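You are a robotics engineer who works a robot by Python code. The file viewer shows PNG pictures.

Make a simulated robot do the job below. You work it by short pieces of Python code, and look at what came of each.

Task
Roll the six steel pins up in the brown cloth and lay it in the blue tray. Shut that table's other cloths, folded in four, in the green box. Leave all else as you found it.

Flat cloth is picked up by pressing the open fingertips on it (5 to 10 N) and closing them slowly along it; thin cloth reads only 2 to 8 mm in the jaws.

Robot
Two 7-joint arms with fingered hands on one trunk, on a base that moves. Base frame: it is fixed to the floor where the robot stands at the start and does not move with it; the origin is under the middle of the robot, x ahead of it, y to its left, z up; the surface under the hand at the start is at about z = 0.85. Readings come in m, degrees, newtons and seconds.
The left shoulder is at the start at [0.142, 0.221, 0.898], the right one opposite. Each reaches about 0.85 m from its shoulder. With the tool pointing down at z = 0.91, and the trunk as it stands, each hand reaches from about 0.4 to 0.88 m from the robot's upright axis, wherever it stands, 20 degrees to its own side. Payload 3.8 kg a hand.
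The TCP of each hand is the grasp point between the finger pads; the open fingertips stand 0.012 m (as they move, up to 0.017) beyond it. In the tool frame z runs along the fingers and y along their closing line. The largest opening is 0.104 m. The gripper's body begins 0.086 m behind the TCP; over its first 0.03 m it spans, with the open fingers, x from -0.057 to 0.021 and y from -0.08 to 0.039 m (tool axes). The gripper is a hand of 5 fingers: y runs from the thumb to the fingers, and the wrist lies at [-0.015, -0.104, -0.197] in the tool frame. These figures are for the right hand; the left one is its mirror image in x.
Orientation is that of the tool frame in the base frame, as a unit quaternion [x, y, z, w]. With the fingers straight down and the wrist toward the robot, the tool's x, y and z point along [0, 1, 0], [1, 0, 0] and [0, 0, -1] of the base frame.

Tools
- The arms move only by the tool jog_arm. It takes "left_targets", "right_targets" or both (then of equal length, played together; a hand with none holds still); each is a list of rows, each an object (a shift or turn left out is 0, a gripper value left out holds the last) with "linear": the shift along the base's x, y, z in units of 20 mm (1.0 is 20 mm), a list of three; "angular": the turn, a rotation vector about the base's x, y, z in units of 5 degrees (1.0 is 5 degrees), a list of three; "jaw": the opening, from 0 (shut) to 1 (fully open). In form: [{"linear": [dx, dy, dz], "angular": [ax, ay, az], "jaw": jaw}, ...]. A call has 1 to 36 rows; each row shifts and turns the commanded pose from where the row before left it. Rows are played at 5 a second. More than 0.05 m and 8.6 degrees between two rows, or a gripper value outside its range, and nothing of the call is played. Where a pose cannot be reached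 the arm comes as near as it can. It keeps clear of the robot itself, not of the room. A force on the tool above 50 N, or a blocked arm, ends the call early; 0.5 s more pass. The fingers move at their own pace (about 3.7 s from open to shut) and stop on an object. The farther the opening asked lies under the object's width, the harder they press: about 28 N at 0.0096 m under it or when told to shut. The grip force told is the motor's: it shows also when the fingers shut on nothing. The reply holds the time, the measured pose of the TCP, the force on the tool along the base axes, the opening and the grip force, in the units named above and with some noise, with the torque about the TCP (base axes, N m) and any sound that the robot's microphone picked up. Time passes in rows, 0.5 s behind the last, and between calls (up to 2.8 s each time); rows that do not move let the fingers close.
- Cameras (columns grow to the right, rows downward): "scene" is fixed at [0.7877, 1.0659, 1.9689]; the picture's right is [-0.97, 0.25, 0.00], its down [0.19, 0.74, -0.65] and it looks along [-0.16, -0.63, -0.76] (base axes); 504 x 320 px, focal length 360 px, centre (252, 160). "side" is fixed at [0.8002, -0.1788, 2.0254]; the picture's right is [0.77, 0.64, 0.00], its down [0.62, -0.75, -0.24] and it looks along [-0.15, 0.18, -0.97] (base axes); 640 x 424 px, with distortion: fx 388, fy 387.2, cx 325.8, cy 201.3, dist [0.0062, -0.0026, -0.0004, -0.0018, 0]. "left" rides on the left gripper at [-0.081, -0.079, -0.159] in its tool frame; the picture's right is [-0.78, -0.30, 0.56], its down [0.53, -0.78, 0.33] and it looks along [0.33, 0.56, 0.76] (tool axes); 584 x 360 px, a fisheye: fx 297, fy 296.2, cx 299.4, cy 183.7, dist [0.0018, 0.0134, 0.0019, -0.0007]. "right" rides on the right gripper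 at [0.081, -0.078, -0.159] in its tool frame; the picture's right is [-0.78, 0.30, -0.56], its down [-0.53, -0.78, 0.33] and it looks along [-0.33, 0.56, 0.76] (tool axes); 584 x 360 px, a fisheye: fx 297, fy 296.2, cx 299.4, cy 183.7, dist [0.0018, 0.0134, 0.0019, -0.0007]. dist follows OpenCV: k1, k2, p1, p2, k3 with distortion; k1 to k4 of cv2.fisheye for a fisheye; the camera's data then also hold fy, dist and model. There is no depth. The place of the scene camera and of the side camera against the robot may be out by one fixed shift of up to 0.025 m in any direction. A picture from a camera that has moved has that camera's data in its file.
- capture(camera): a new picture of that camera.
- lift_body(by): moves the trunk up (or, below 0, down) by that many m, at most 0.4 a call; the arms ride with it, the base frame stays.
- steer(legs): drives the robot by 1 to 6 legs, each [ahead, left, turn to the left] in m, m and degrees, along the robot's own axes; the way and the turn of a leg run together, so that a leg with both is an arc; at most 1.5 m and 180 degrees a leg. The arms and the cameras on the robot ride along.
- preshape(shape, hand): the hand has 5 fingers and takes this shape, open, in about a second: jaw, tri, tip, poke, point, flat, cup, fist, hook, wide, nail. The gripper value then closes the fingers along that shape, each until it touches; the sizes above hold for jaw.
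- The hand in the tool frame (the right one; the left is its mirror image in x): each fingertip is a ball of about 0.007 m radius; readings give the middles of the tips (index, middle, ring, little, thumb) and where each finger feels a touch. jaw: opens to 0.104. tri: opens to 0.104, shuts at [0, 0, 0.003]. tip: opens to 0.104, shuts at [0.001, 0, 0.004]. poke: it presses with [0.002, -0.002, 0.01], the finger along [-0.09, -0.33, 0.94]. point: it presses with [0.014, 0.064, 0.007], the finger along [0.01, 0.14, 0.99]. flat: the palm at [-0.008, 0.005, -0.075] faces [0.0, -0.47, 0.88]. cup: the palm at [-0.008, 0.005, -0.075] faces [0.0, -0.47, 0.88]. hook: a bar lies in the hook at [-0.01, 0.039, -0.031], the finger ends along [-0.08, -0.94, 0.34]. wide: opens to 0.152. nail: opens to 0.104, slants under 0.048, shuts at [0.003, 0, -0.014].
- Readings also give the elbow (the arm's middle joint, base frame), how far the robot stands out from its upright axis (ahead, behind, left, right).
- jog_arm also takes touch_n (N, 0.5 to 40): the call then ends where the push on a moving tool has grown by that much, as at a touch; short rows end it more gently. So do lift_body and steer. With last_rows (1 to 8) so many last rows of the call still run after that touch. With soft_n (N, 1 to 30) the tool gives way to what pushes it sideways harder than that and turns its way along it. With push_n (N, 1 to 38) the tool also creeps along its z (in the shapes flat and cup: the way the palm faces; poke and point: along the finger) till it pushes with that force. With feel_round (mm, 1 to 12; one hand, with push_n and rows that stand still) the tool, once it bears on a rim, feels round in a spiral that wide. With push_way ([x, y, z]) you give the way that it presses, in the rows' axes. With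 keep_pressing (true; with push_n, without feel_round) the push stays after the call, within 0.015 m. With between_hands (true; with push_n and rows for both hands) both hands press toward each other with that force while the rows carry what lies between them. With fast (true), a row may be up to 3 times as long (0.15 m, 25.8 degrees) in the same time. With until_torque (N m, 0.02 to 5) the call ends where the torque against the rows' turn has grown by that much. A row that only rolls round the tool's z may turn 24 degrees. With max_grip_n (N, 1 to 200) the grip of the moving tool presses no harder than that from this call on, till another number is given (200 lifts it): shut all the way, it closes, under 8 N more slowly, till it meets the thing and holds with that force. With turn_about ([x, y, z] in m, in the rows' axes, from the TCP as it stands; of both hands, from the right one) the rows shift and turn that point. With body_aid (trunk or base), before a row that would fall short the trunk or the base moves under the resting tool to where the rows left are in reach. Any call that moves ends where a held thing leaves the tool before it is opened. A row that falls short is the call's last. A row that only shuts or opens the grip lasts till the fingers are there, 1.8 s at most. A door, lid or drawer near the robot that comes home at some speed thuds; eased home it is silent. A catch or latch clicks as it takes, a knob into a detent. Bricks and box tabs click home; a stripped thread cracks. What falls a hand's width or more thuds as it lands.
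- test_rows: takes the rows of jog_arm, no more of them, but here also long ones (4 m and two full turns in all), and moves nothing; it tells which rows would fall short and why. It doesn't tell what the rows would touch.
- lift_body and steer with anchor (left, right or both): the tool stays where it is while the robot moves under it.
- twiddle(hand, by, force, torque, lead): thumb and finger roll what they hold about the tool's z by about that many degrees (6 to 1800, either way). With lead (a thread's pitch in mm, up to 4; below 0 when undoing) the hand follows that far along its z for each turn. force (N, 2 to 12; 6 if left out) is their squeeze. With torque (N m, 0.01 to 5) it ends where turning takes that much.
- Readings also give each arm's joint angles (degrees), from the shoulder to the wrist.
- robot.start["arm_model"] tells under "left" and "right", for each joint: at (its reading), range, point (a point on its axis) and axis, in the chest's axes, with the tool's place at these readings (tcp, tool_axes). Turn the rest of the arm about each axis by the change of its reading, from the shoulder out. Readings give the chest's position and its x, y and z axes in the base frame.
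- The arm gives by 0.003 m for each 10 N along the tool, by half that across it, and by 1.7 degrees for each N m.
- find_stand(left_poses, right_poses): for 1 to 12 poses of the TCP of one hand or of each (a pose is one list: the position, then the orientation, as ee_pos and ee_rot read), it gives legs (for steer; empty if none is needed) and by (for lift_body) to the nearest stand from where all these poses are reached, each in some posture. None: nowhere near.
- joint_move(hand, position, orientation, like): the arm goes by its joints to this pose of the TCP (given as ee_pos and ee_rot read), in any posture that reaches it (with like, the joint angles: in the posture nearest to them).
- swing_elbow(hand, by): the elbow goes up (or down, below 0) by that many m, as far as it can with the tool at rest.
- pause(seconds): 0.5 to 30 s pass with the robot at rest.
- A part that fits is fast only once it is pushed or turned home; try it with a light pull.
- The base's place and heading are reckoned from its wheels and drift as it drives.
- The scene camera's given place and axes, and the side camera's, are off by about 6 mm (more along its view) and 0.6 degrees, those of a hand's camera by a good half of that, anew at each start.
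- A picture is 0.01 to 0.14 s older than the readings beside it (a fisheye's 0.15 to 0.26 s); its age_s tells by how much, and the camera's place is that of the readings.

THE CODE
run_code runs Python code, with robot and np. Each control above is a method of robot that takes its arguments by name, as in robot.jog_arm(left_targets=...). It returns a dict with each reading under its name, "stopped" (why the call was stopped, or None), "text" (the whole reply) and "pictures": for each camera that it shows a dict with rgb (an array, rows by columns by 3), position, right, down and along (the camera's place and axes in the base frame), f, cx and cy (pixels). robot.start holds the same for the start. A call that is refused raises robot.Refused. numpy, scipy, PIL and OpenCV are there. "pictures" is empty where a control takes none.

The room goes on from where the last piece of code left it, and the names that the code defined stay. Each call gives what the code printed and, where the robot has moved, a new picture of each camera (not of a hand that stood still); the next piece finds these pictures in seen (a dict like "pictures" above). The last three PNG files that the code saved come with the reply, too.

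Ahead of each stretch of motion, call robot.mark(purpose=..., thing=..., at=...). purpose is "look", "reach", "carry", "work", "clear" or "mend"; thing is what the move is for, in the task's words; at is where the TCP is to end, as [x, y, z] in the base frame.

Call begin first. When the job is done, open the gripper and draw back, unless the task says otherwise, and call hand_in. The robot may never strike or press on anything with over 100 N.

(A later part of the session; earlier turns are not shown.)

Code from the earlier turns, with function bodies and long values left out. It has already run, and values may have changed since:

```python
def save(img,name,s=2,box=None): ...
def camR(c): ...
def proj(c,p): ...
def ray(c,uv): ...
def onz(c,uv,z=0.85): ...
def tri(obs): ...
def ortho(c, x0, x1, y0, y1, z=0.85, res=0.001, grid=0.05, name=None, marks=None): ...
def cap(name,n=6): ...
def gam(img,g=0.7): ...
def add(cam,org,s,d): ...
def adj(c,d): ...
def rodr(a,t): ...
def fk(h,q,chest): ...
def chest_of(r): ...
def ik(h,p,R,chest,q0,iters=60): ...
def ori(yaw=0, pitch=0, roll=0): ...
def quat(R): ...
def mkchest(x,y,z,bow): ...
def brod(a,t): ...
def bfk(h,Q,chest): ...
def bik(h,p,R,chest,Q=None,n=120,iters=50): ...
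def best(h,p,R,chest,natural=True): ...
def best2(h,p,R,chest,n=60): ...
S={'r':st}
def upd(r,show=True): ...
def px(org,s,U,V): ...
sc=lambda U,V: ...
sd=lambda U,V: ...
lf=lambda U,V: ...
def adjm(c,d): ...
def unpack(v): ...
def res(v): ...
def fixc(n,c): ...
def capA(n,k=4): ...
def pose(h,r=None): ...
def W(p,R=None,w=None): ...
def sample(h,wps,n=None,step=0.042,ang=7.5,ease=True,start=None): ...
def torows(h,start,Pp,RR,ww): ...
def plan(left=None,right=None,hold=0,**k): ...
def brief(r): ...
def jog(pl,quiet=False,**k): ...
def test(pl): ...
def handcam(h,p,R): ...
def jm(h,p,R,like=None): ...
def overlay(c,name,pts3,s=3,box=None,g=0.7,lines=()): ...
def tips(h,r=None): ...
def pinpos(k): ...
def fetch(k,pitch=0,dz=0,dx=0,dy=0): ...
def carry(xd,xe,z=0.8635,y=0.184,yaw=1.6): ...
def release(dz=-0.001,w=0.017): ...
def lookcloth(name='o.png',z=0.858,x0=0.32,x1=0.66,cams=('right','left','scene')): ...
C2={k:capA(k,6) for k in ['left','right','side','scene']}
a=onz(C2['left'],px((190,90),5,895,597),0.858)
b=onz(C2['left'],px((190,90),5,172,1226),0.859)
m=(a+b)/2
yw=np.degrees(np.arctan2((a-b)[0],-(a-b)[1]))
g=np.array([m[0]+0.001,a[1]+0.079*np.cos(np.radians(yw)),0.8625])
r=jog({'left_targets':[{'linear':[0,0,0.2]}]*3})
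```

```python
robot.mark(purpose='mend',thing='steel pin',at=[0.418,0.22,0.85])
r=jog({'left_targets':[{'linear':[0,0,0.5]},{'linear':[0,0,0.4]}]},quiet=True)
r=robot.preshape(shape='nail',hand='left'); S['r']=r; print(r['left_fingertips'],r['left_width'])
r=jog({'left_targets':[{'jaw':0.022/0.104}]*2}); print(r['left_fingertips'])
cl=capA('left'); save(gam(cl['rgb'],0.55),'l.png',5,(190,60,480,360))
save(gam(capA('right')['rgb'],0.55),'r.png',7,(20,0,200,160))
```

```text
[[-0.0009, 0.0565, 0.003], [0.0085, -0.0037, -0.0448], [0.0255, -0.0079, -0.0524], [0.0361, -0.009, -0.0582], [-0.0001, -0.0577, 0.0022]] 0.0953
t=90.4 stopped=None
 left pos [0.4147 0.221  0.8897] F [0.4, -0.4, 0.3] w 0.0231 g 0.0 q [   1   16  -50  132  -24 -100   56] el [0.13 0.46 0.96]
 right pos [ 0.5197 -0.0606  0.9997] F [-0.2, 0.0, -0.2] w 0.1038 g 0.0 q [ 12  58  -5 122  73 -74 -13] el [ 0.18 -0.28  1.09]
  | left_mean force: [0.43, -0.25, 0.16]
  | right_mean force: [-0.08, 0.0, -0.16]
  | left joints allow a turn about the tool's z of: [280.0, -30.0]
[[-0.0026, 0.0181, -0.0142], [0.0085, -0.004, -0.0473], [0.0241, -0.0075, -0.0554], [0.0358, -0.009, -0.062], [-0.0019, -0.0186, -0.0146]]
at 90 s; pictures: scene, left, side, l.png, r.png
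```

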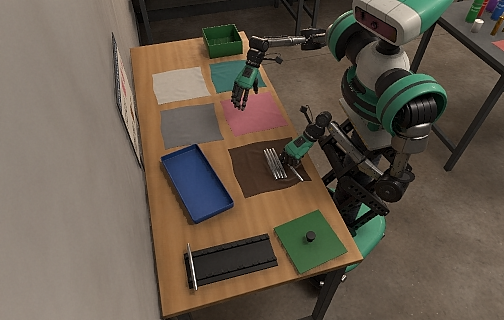

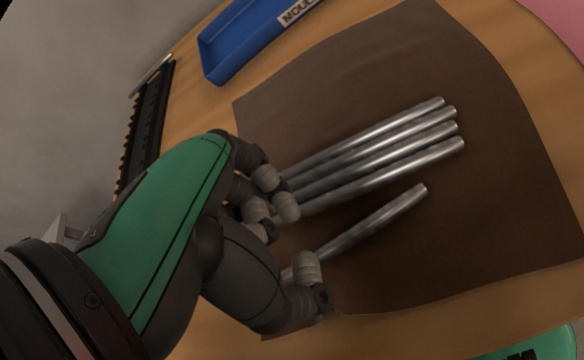

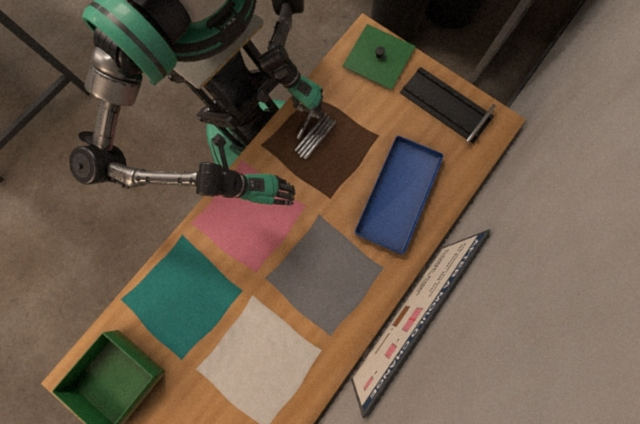

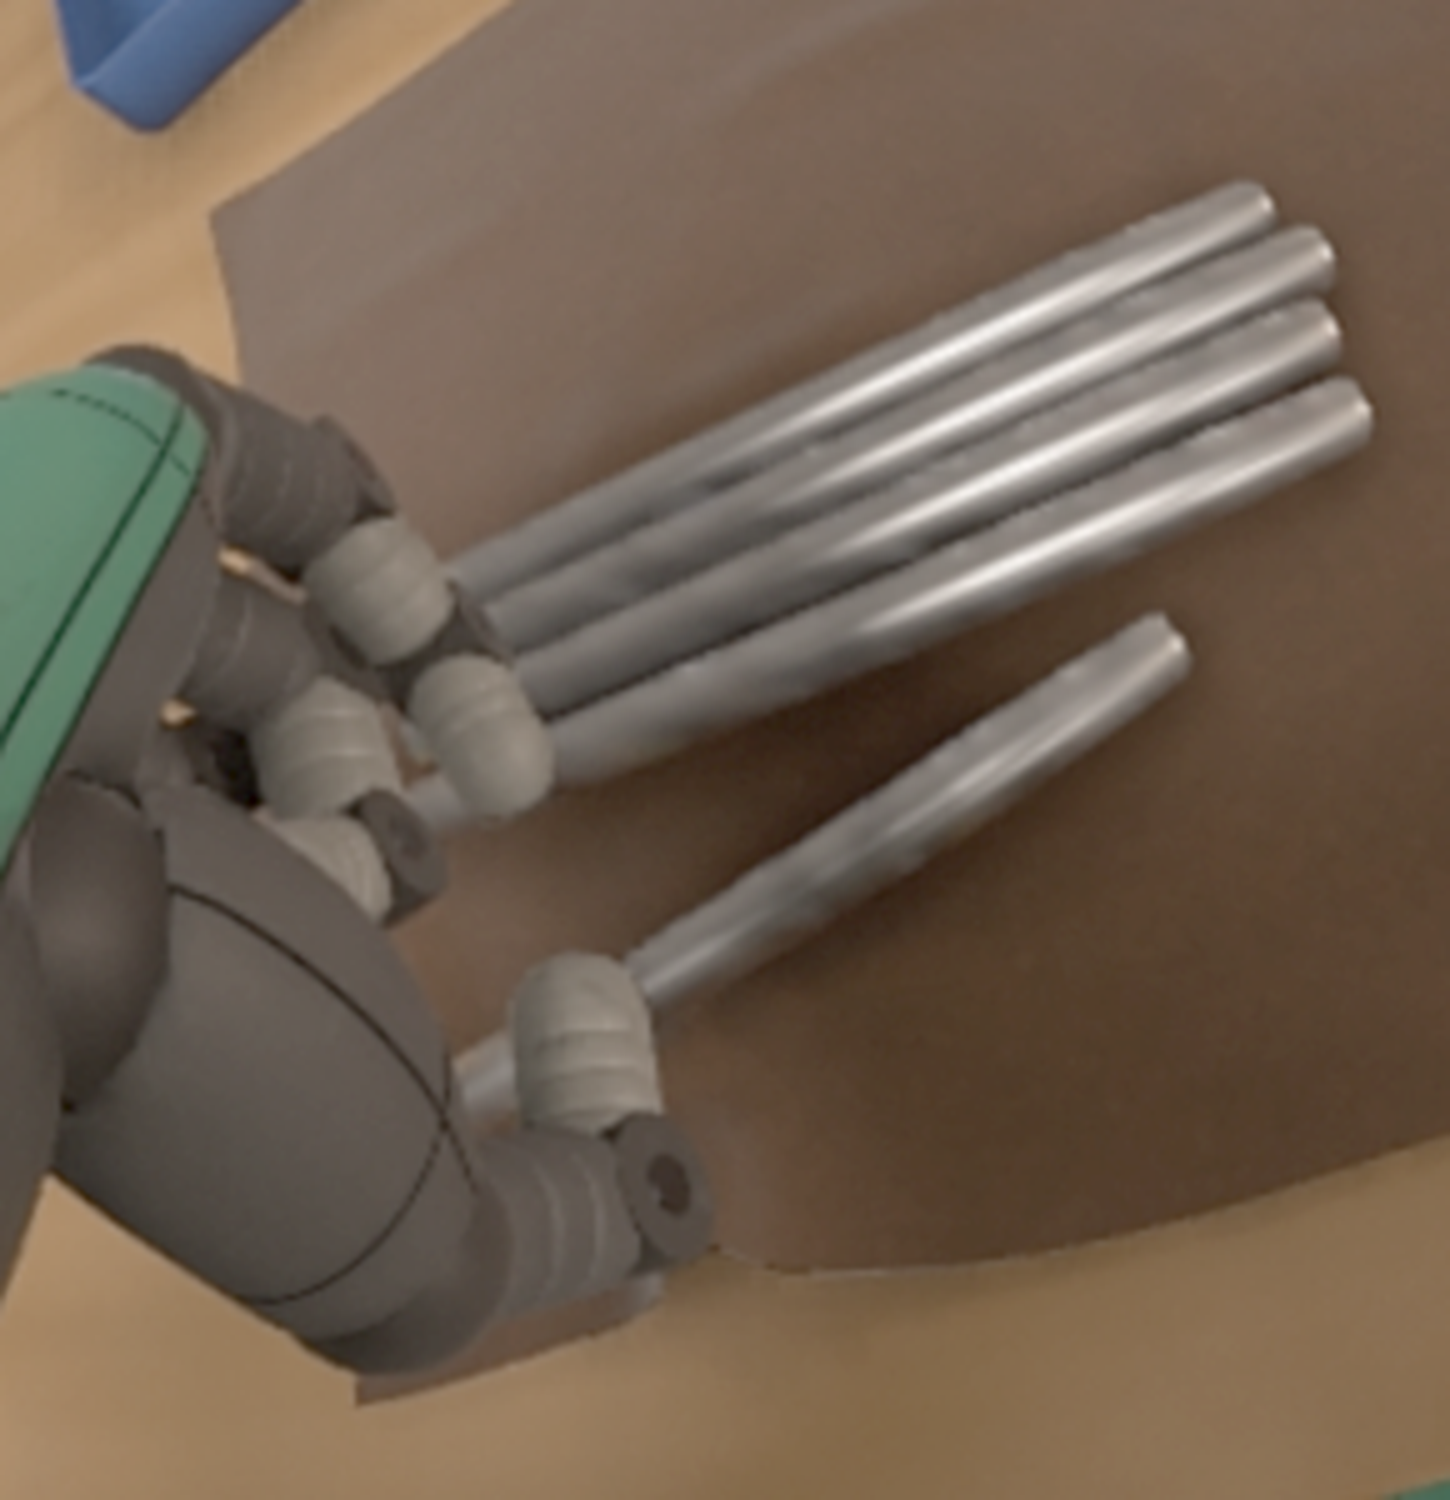

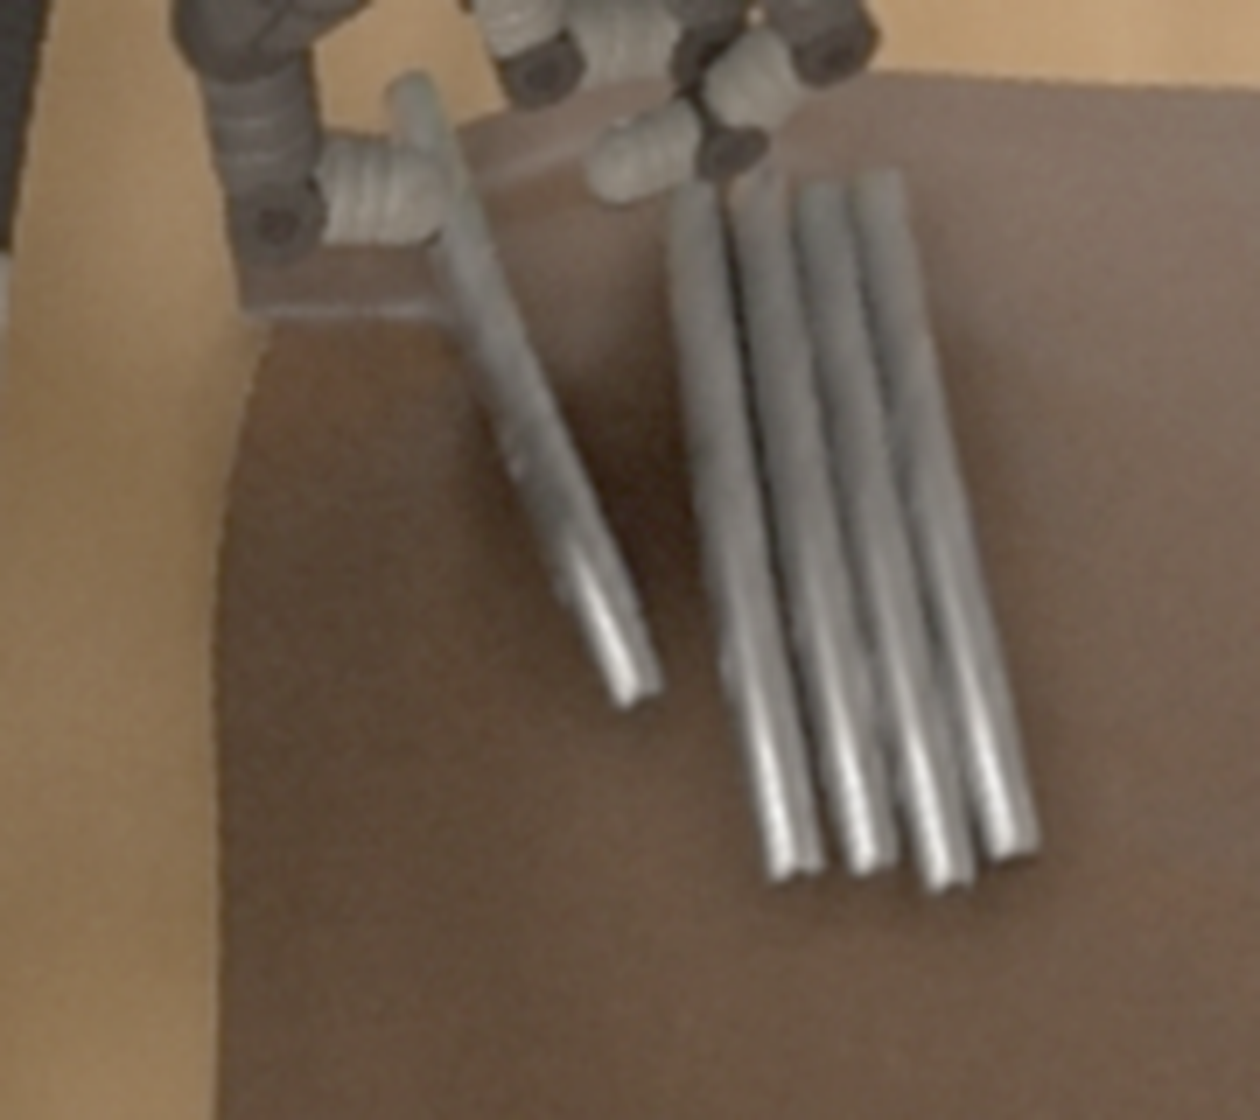

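```python
cr=capA('right'); cn=capA('scene')
L=lambda U,V:(cl,px((190,60),5,U,V)); Rr_=lambda U,V:(cr,px((20,0),7,U,V))
p,R=pose('left')
for nm,a,b in [('idx ball',(495,765),(620,168)),('idx DIP',(445,648),(728,135)),('th ball',(583,1012),(412,195)),('th DIP',(615,1190),(272,205))]:
    q,e=tri([L(*a),Rr_(*b)]); print(nm,(q-p)@R,e)
for z in (0.856,0.858):
    a=onz(*L(1175,638),z); b=onz(*L(480,1082),z); print(a,b,np.degrees(np.arctan2((a-b)[0],-(a-b)[1])),'row rear',onz(*L(1358,408),z),onz(*L(570,750),z))
    print('right cam',onz(*Rr_(637,695),z),onz(*Rr_(412,88),z),onz(*Rr_(797,872),z),onz(*Rr_(693,192),z))
```

```text
idx ball [ 0.0027  0.0207 -0.007 ] [array([-2.2, -1.4]), array([-0.9,  1.2])]
idx DIP [ 0.0032  0.0399 -0.0099] [array([-2.5, -1.5]), array([-1. ,  1.4])]
th ball [-0.0005 -0.0175 -0.0121] [array([-3.4, -3.2]), array([-1.9,  1.7])]
th DIP [ 0.0001 -0.0405 -0.0166] [array([-2.7, -3.2]), array([-1.8,  1.2])]
[0.4335 0.1409 0.856 ] [0.4007 0.2627 0.856 ] 15.07325319736367 row rear [0.4558 0.1044 0.856 ] [0.4511 0.238  0.856 ]
right cam [0.4378 0.1473 0.856 ] [0.3965 0.302  0.856 ] [0.4609 0.1101 0.856 ] [0.4544 0.2681 0.856 ]
[0.4327 0.1407 0.858 ] [0.4002 0.2613 0.858 ] 15.073253197363693 row rear [0.4547 0.1046 0.858 ] [0.4501 0.2368 0.858 ]
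right cam [0.4376 0.1459 0.858 ] [0.3966 0.2996 0.858 ] [0.4605 0.109  0.858 ] [0.4541 0.2659 0.858 ]
at 90 s; pictures: none, as the robot has not moved
```

```python
yw=14.5; R=ori(yw); d=R[:,1]; c5=np.array([0.4123,0.2185,0])+0.002*R[:,0]
P1=c5+d*(0.013-0.018)+[0,0,0.8545]; P2=c5+d*(-0.010)+[0,0,0.846]
robot.mark(purpose='mend',thing='steel pin',at=[float(x) for x in P2])
pl=plan(left=[W(P1+[0,0,0.008],R),W(P1,R)],step=0.012)
rows=pl['left_targets']+[{'linear':[float(x) for x in (P2-P1)/3/0.02],'jaw':w/0.104} for w in (0.022,0.022,0.017)]
r=jog({'left_targets':rows},touch_n=3); print(r['left_fingertips'])
save(gam(capA('left')['rgb'],0.55),'l.png',5,(190,60,480,360))
save(gam(capA('right')['rgb'],0.55),'r.png',7,(20,0,200,160))
```

```text
t=93.1 stopped=None
 left pos [0.4022 0.218  0.8457] F [0.1, -0.1, 0.6] w 0.0175 g 0.0 q [ -3  18 -51 127 -28 -94  63] el [0.11 0.47 0.96]
 right pos [ 0.5197 -0.0605  0.9997] F [-0.1, 0.0, -0.2] w 0.1038 g 0.1 q [ 12  58  -5 122  73 -74 -13] el [ 0.18 -0.28  1.09]
  | left joints allow a turn about the tool's z of: [290.0, -30.0]
[[-0.0026, 0.0139, -0.0153], [0.0086, -0.0046, -0.0508], [0.0246, -0.0066, -0.0583], [0.0359, -0.0088, -0.0651], [-0.003, -0.0139, -0.0175]]
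at 94 s; pictures: scene, left, side, l.png, r.png
```

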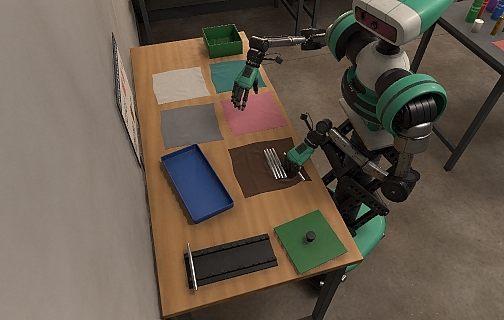

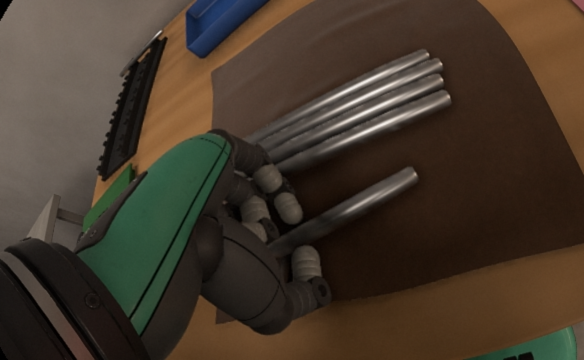

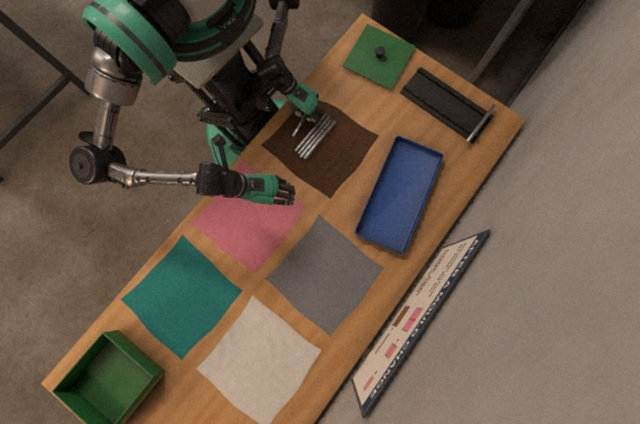

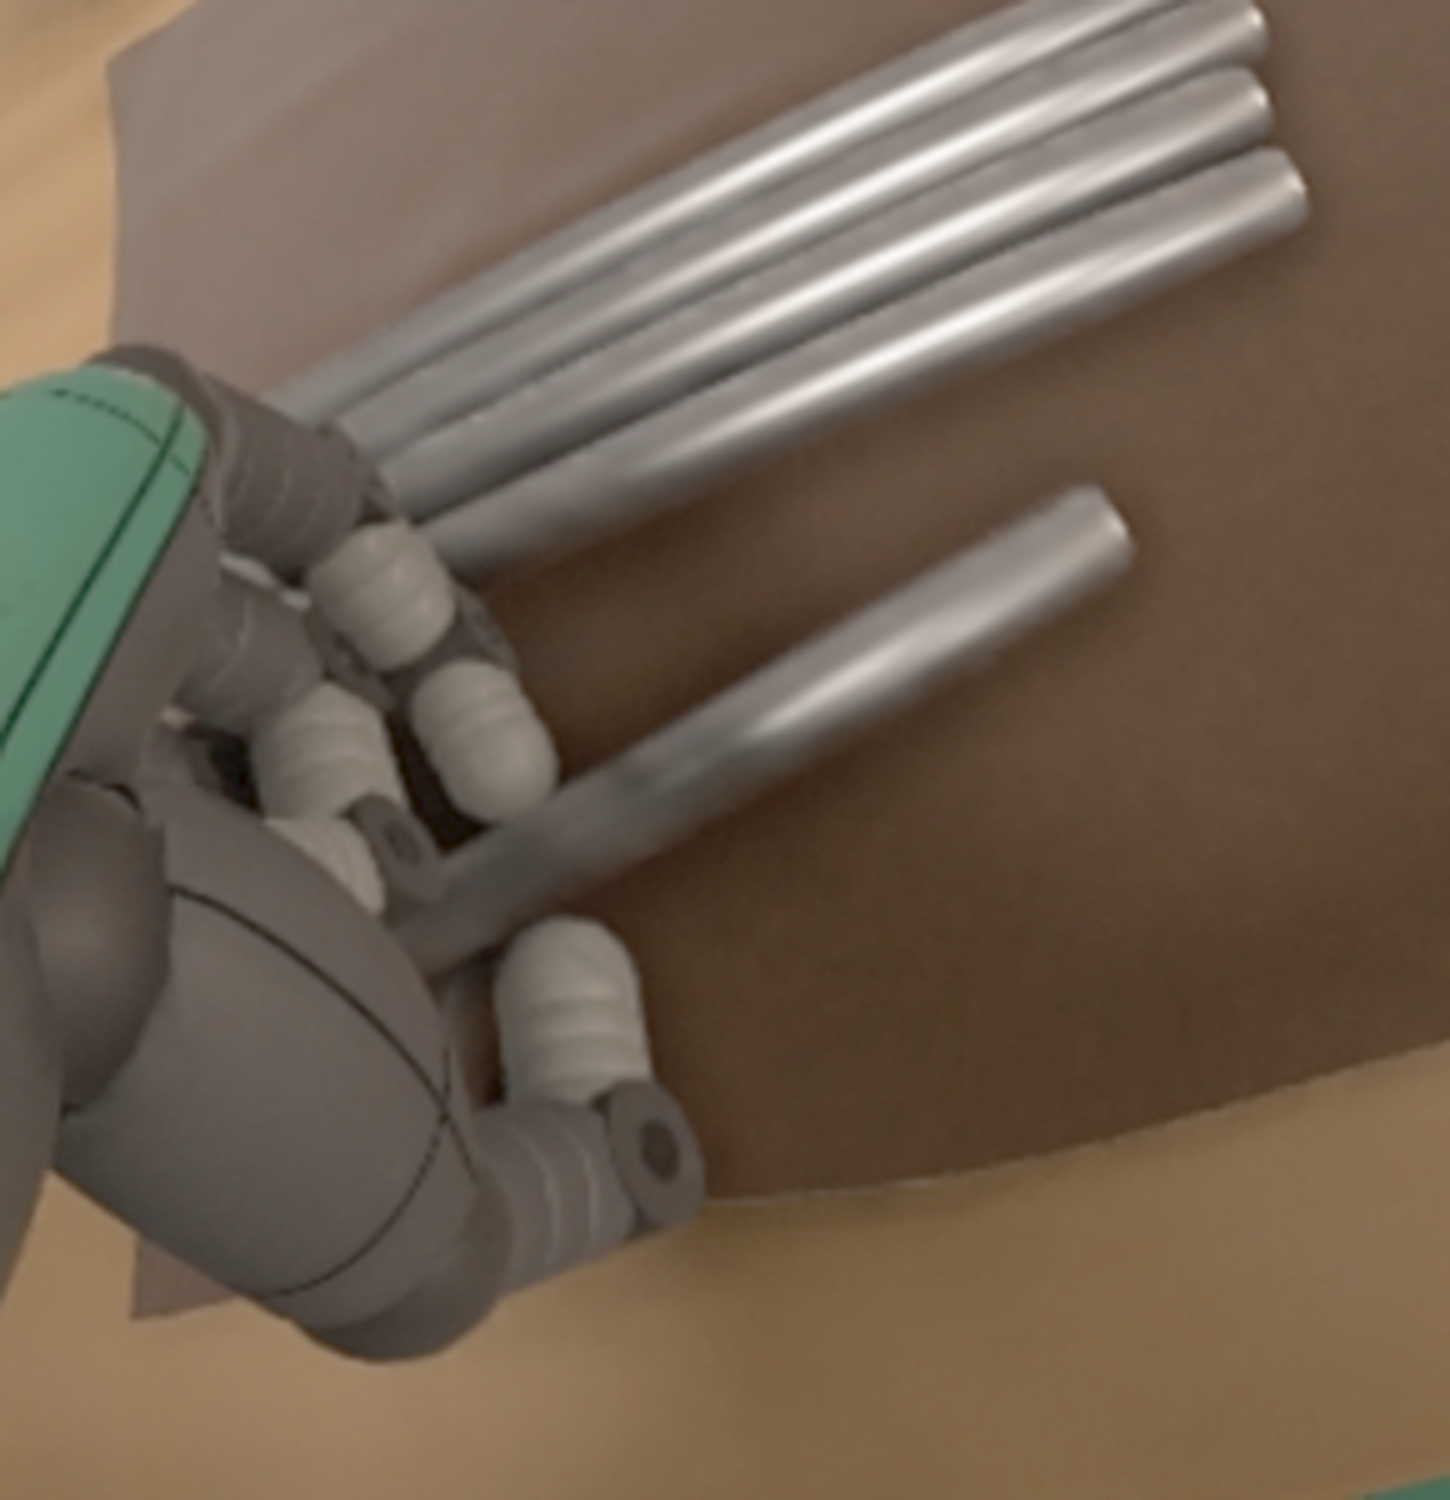

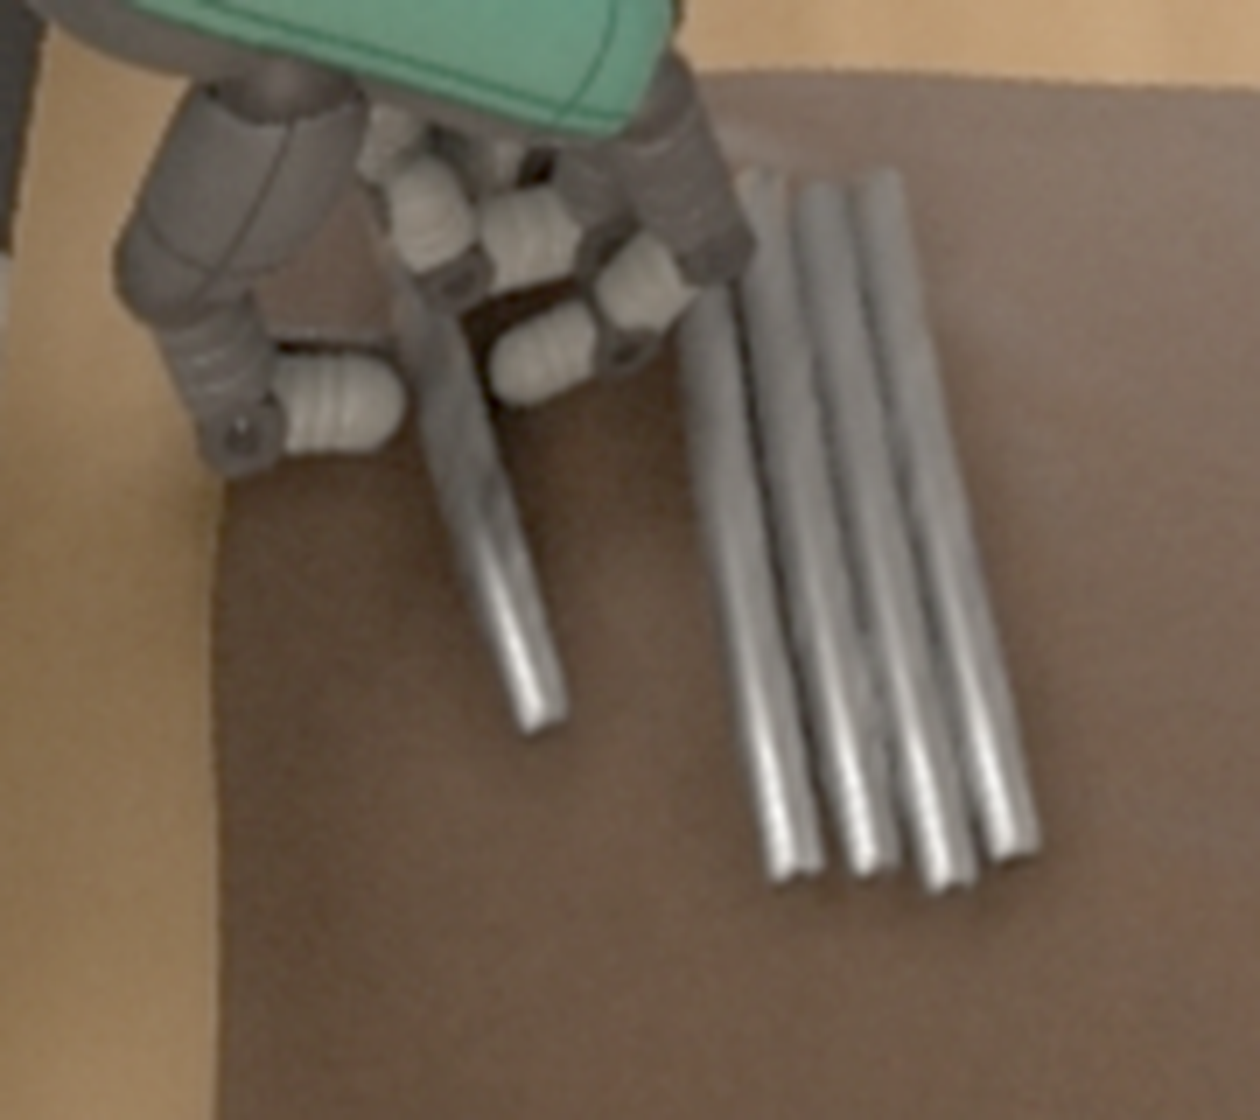

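```python
r=jog({'left_targets':[{'linear':[0,0,-0.1]}]+[{'linear':[0,0,0]}]*5},push_n=3); print(r['left_fingertips'])
r=jog({'left_targets':[{'jaw':0.0}]},push_n=3,max_grip_n=5); print(r['left_fingertips'])
save(gam(capA('right')['rgb'],0.55),'r.png',7,(20,0,200,160))
```

```text
t=95.2 stopped=None
 left pos [0.4021 0.2179 0.8431] F [0.1, -0.1, 3.0] w 0.0169 g 0.2 q [ -3  18 -51 127 -28 -94  63] el [0.11 0.47 0.96]
 right pos [ 0.5196 -0.0606  0.9997] F [-0.1, 0.1, -0.1] w 0.1038 g 0.1 q [ 12  58  -5 122  73 -74 -13] el [ 0.18 -0.28  1.09]
  | left_mean force: [0.36, 0.08, 2.85]
  | right_mean force: [-0.09, 0.01, -0.18]
  | left joints allow a turn about the tool's z of: [290.0, -30.0]
[[-0.0023, 0.0147, -0.0141], [0.0089, -0.0039, -0.047], [0.0236, -0.0074, -0.0551], [0.0357, -0.0074, -0.0622], [-0.003, -0.0162, -0.0149]]
t=96.4 stopped=None
 left pos [0.402  0.2183 0.8428] F [1.4, -0.3, 1.4] w 0.0100 g 4.8 q [ -3  18 -51 127 -28 -94  63] el [0.11 0.47 0.96]
 right pos [ 0.5198 -0.0606  0.9997] F [-0.2, 0.0, 0.0] w 0.1038 g 0.1 q [ 12  58  -5 122  73 -74 -13] el [ 0.18 -0.28  1.09]
  | left_touch: [[-0.002, 0.0063, -0.0142], -, -, -, [-0.0039, -0.0057, -0.0151]]
  | left joints allow a turn about the tool's z of: [290.0, -30.0]
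[[-0.0035, 0.0107, -0.0147], [0.0079, -0.0038, -0.0529], [0.025, -0.0065, -0.059], [0.0358, -0.0089, -0.0652], [-0.0026, -0.0131, -0.0166]]
at 96 s; pictures: scene, left, side, r.png
```

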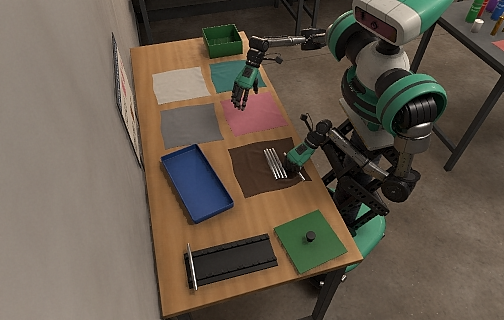

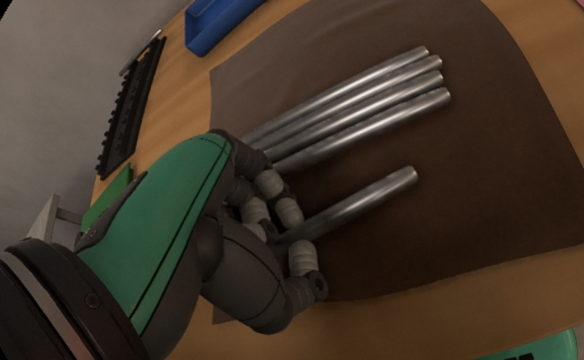

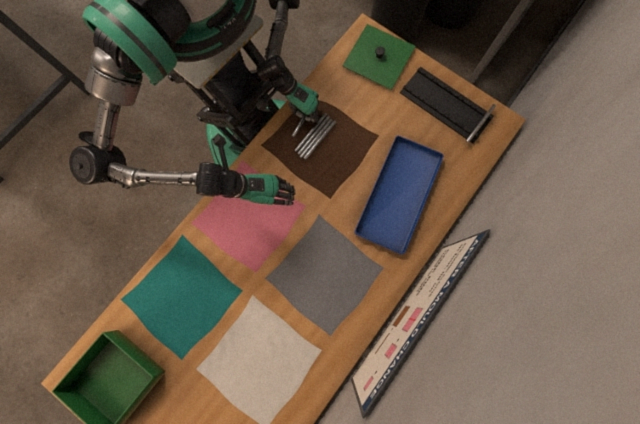

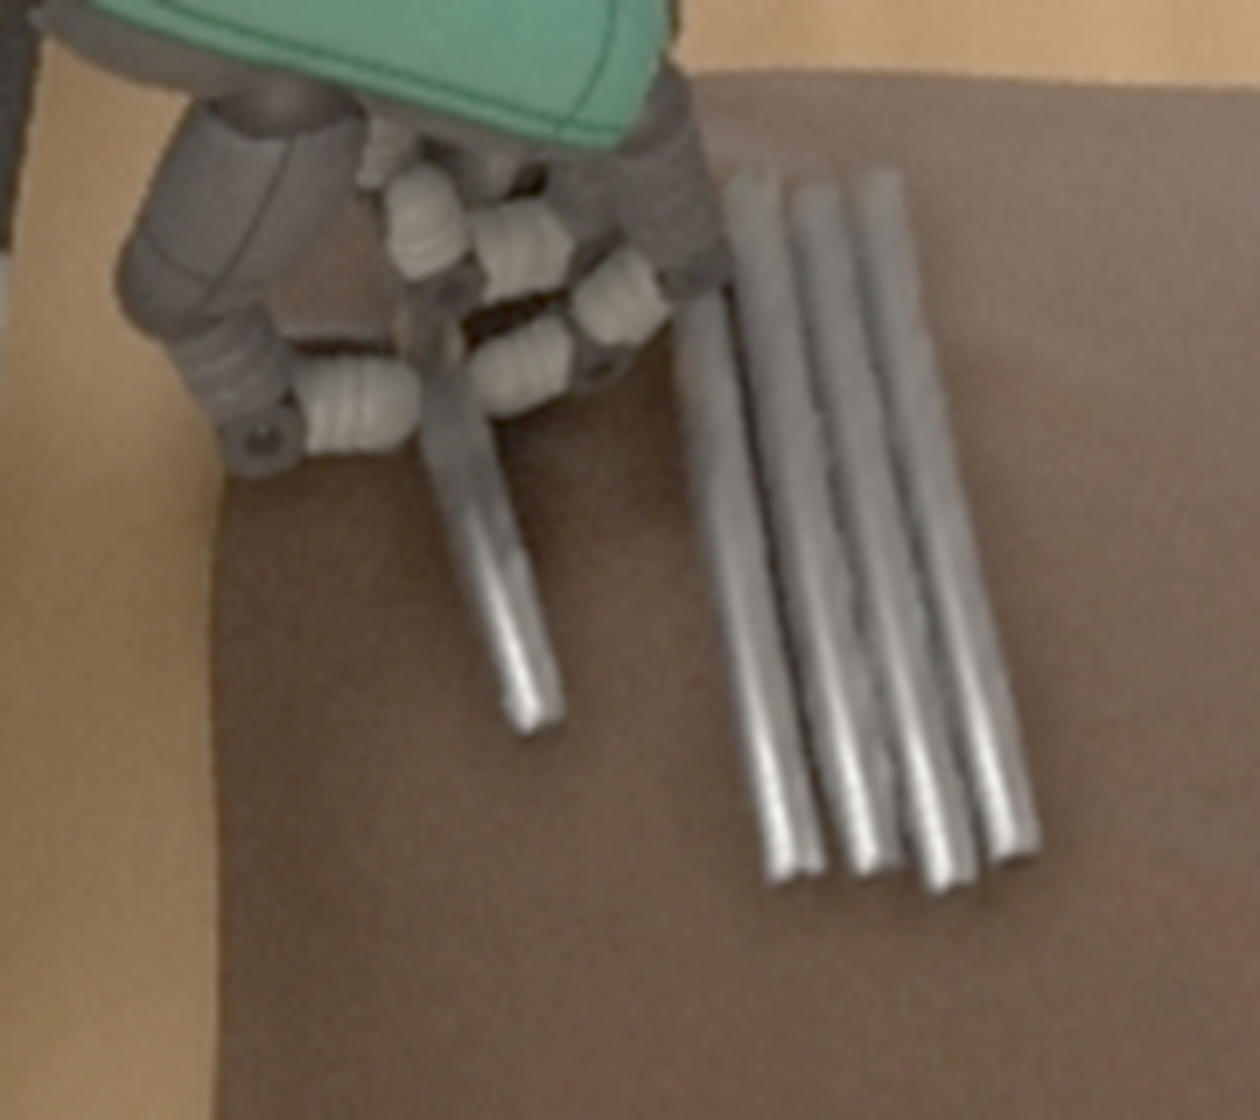

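```python
r=jog({'left_targets':[{'linear':[0,0,0.2]},{'linear':[0,0,0.3]}]}); print(r['left_fingertips'])
cl=capA('left'); save(gam(cl['rgb'],0.55),'l.png',5,(190,60,480,360))
save(gam(capA('right')['rgb'],0.55),'r.png',7,(20,0,200,160))
```

```text
t=97.2 stopped=None
 left pos [0.4015 0.2184 0.8526] F [0.3, -0.4, -0.7] w 0.0066 g 5.6 q [ -3  17 -51 128 -28 -95  62] el [0.11 0.47 0.96]
 right pos [ 0.5197 -0.0606  0.9997] F [-0.1, 0.0, -0.3] w 0.1038 g 0.0 q [ 12  58  -5 122  73 -74 -13] el [ 0.18 -0.28  1.09]
  | left_touch: [[-0.002, 0.0036, -0.0096], -, -, -, [-0.0017, -0.0071, -0.0117]]
  | left joints allow a turn about the tool's z of: [290.0, -30.0]
[[-0.0038, 0.0099, -0.013], [0.0078, -0.0031, -0.057], [0.0251, -0.0047, -0.0634], [0.0375, -0.0057, -0.0689], [-0.0016, -0.0129, -0.0158]]
at 97 s; pictures: scene, left, side, l.png, r.png
```

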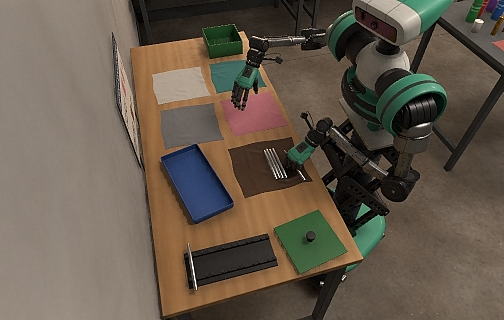

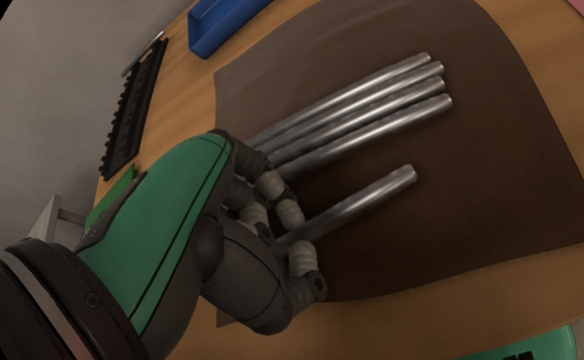

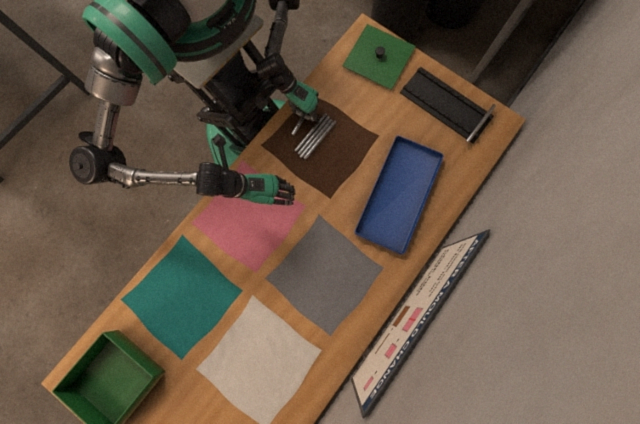

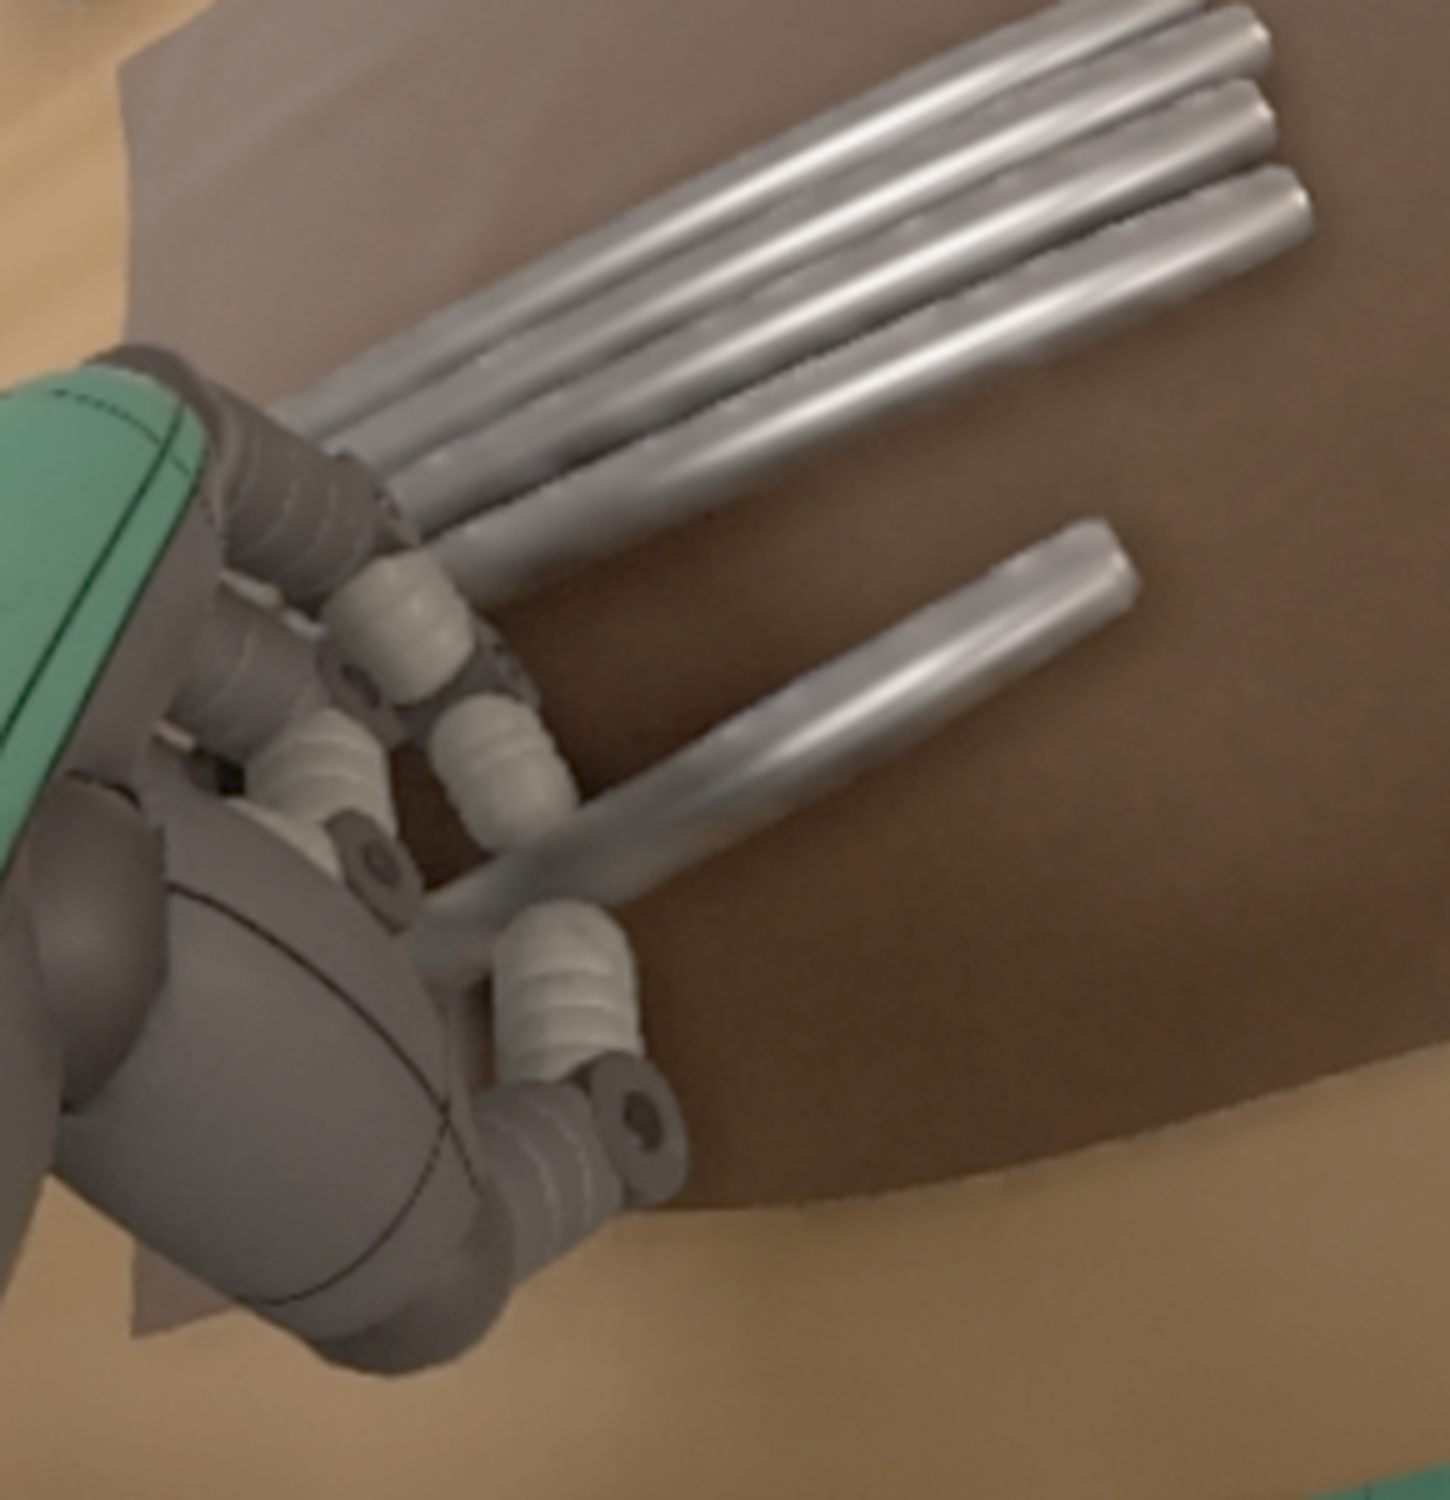

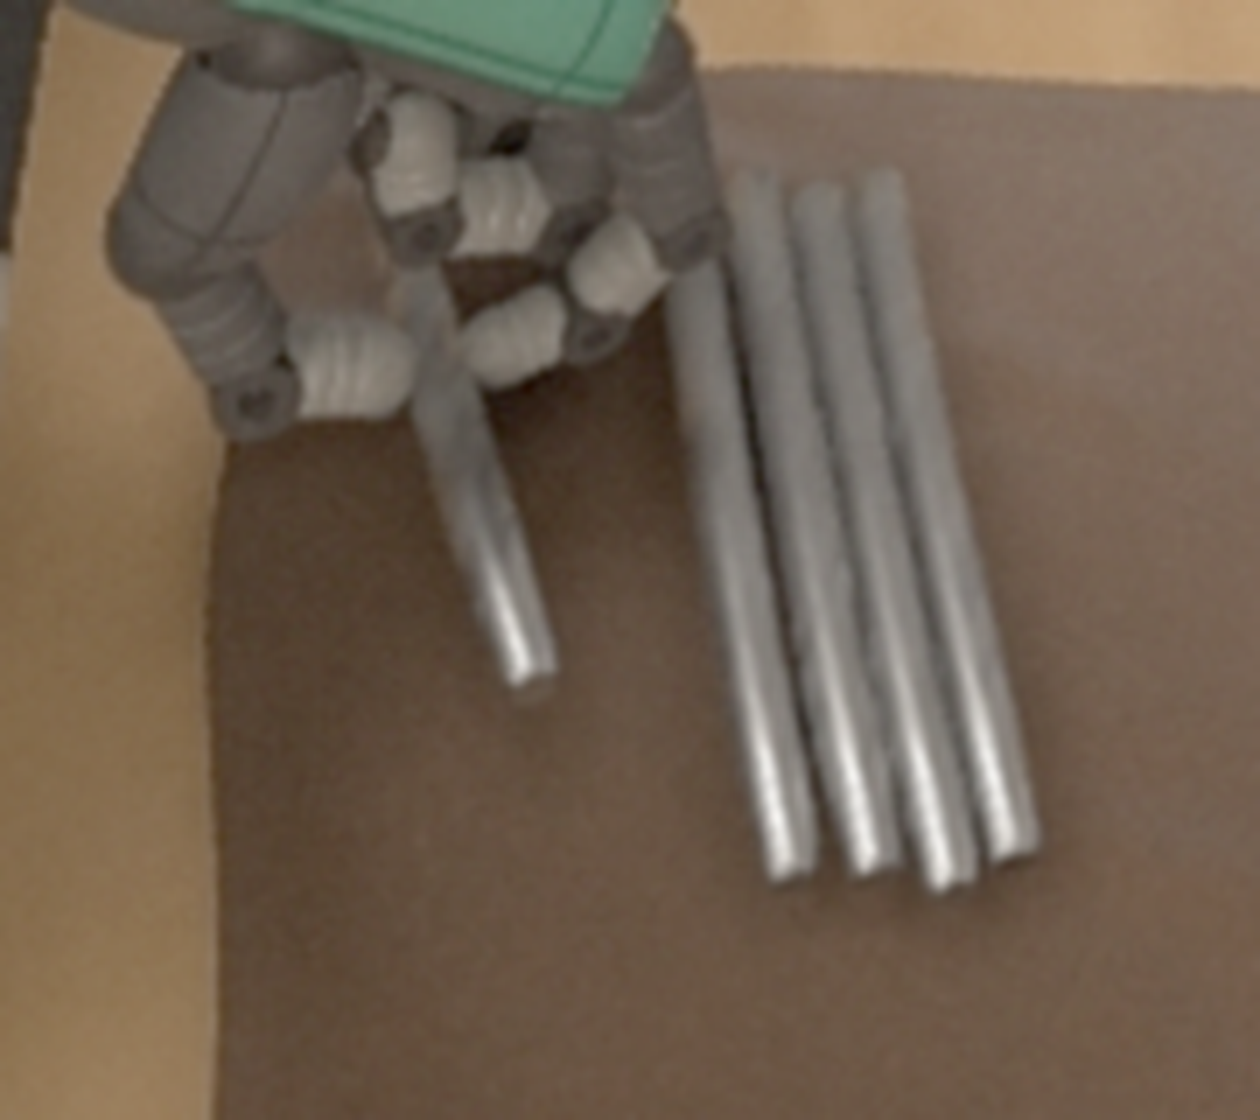

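```python
robot.mark(purpose='mend',thing='steel pin',at=[0.415,0.184,0.847])
r=jog(plan(left=[W([0.409,0.198,0.8535],ori(8)),W([0.415,0.184,0.8525],ori(1.0)),W([0.415,0.184,0.847])],step=0.009,ang=3.5)); print(r['left_fingertips'])
save(gam(capA('right')['rgb'],0.55),'r.png',7,(20,0,200,160))
lookcloth()
```

```text
t=99.1 stopped=None
 left pos [0.4155 0.1832 0.8473] F [0.1, 0.0, -0.6] w 0.0058 g 5.4 q [  2  17 -53 124 -22 -89  53] el [0.14 0.46 0.96]
 right pos [ 0.5197 -0.0606  0.9997] F [0.1, 0.0, -0.4] w 0.1038 g 0.1 q [ 12  58  -5 122  73 -74 -13] el [ 0.18 -0.28  1.09]
  | left_touch: [[-0.0011, 0.0038, -0.0091], -, -, -, [-0.0014, -0.0065, -0.0114]]
  | left joints allow a turn about the tool's z of: [270.0, -30.0]
[[-0.003, 0.0096, -0.0125], [0.0078, -0.0031, -0.057], [0.0251, -0.0047, -0.0634], [0.0375, -0.0057, -0.0689], [-0.0018, -0.0111, -0.0153]]
at 100 s; pictures: scene, left, side, r.png, o.png
```

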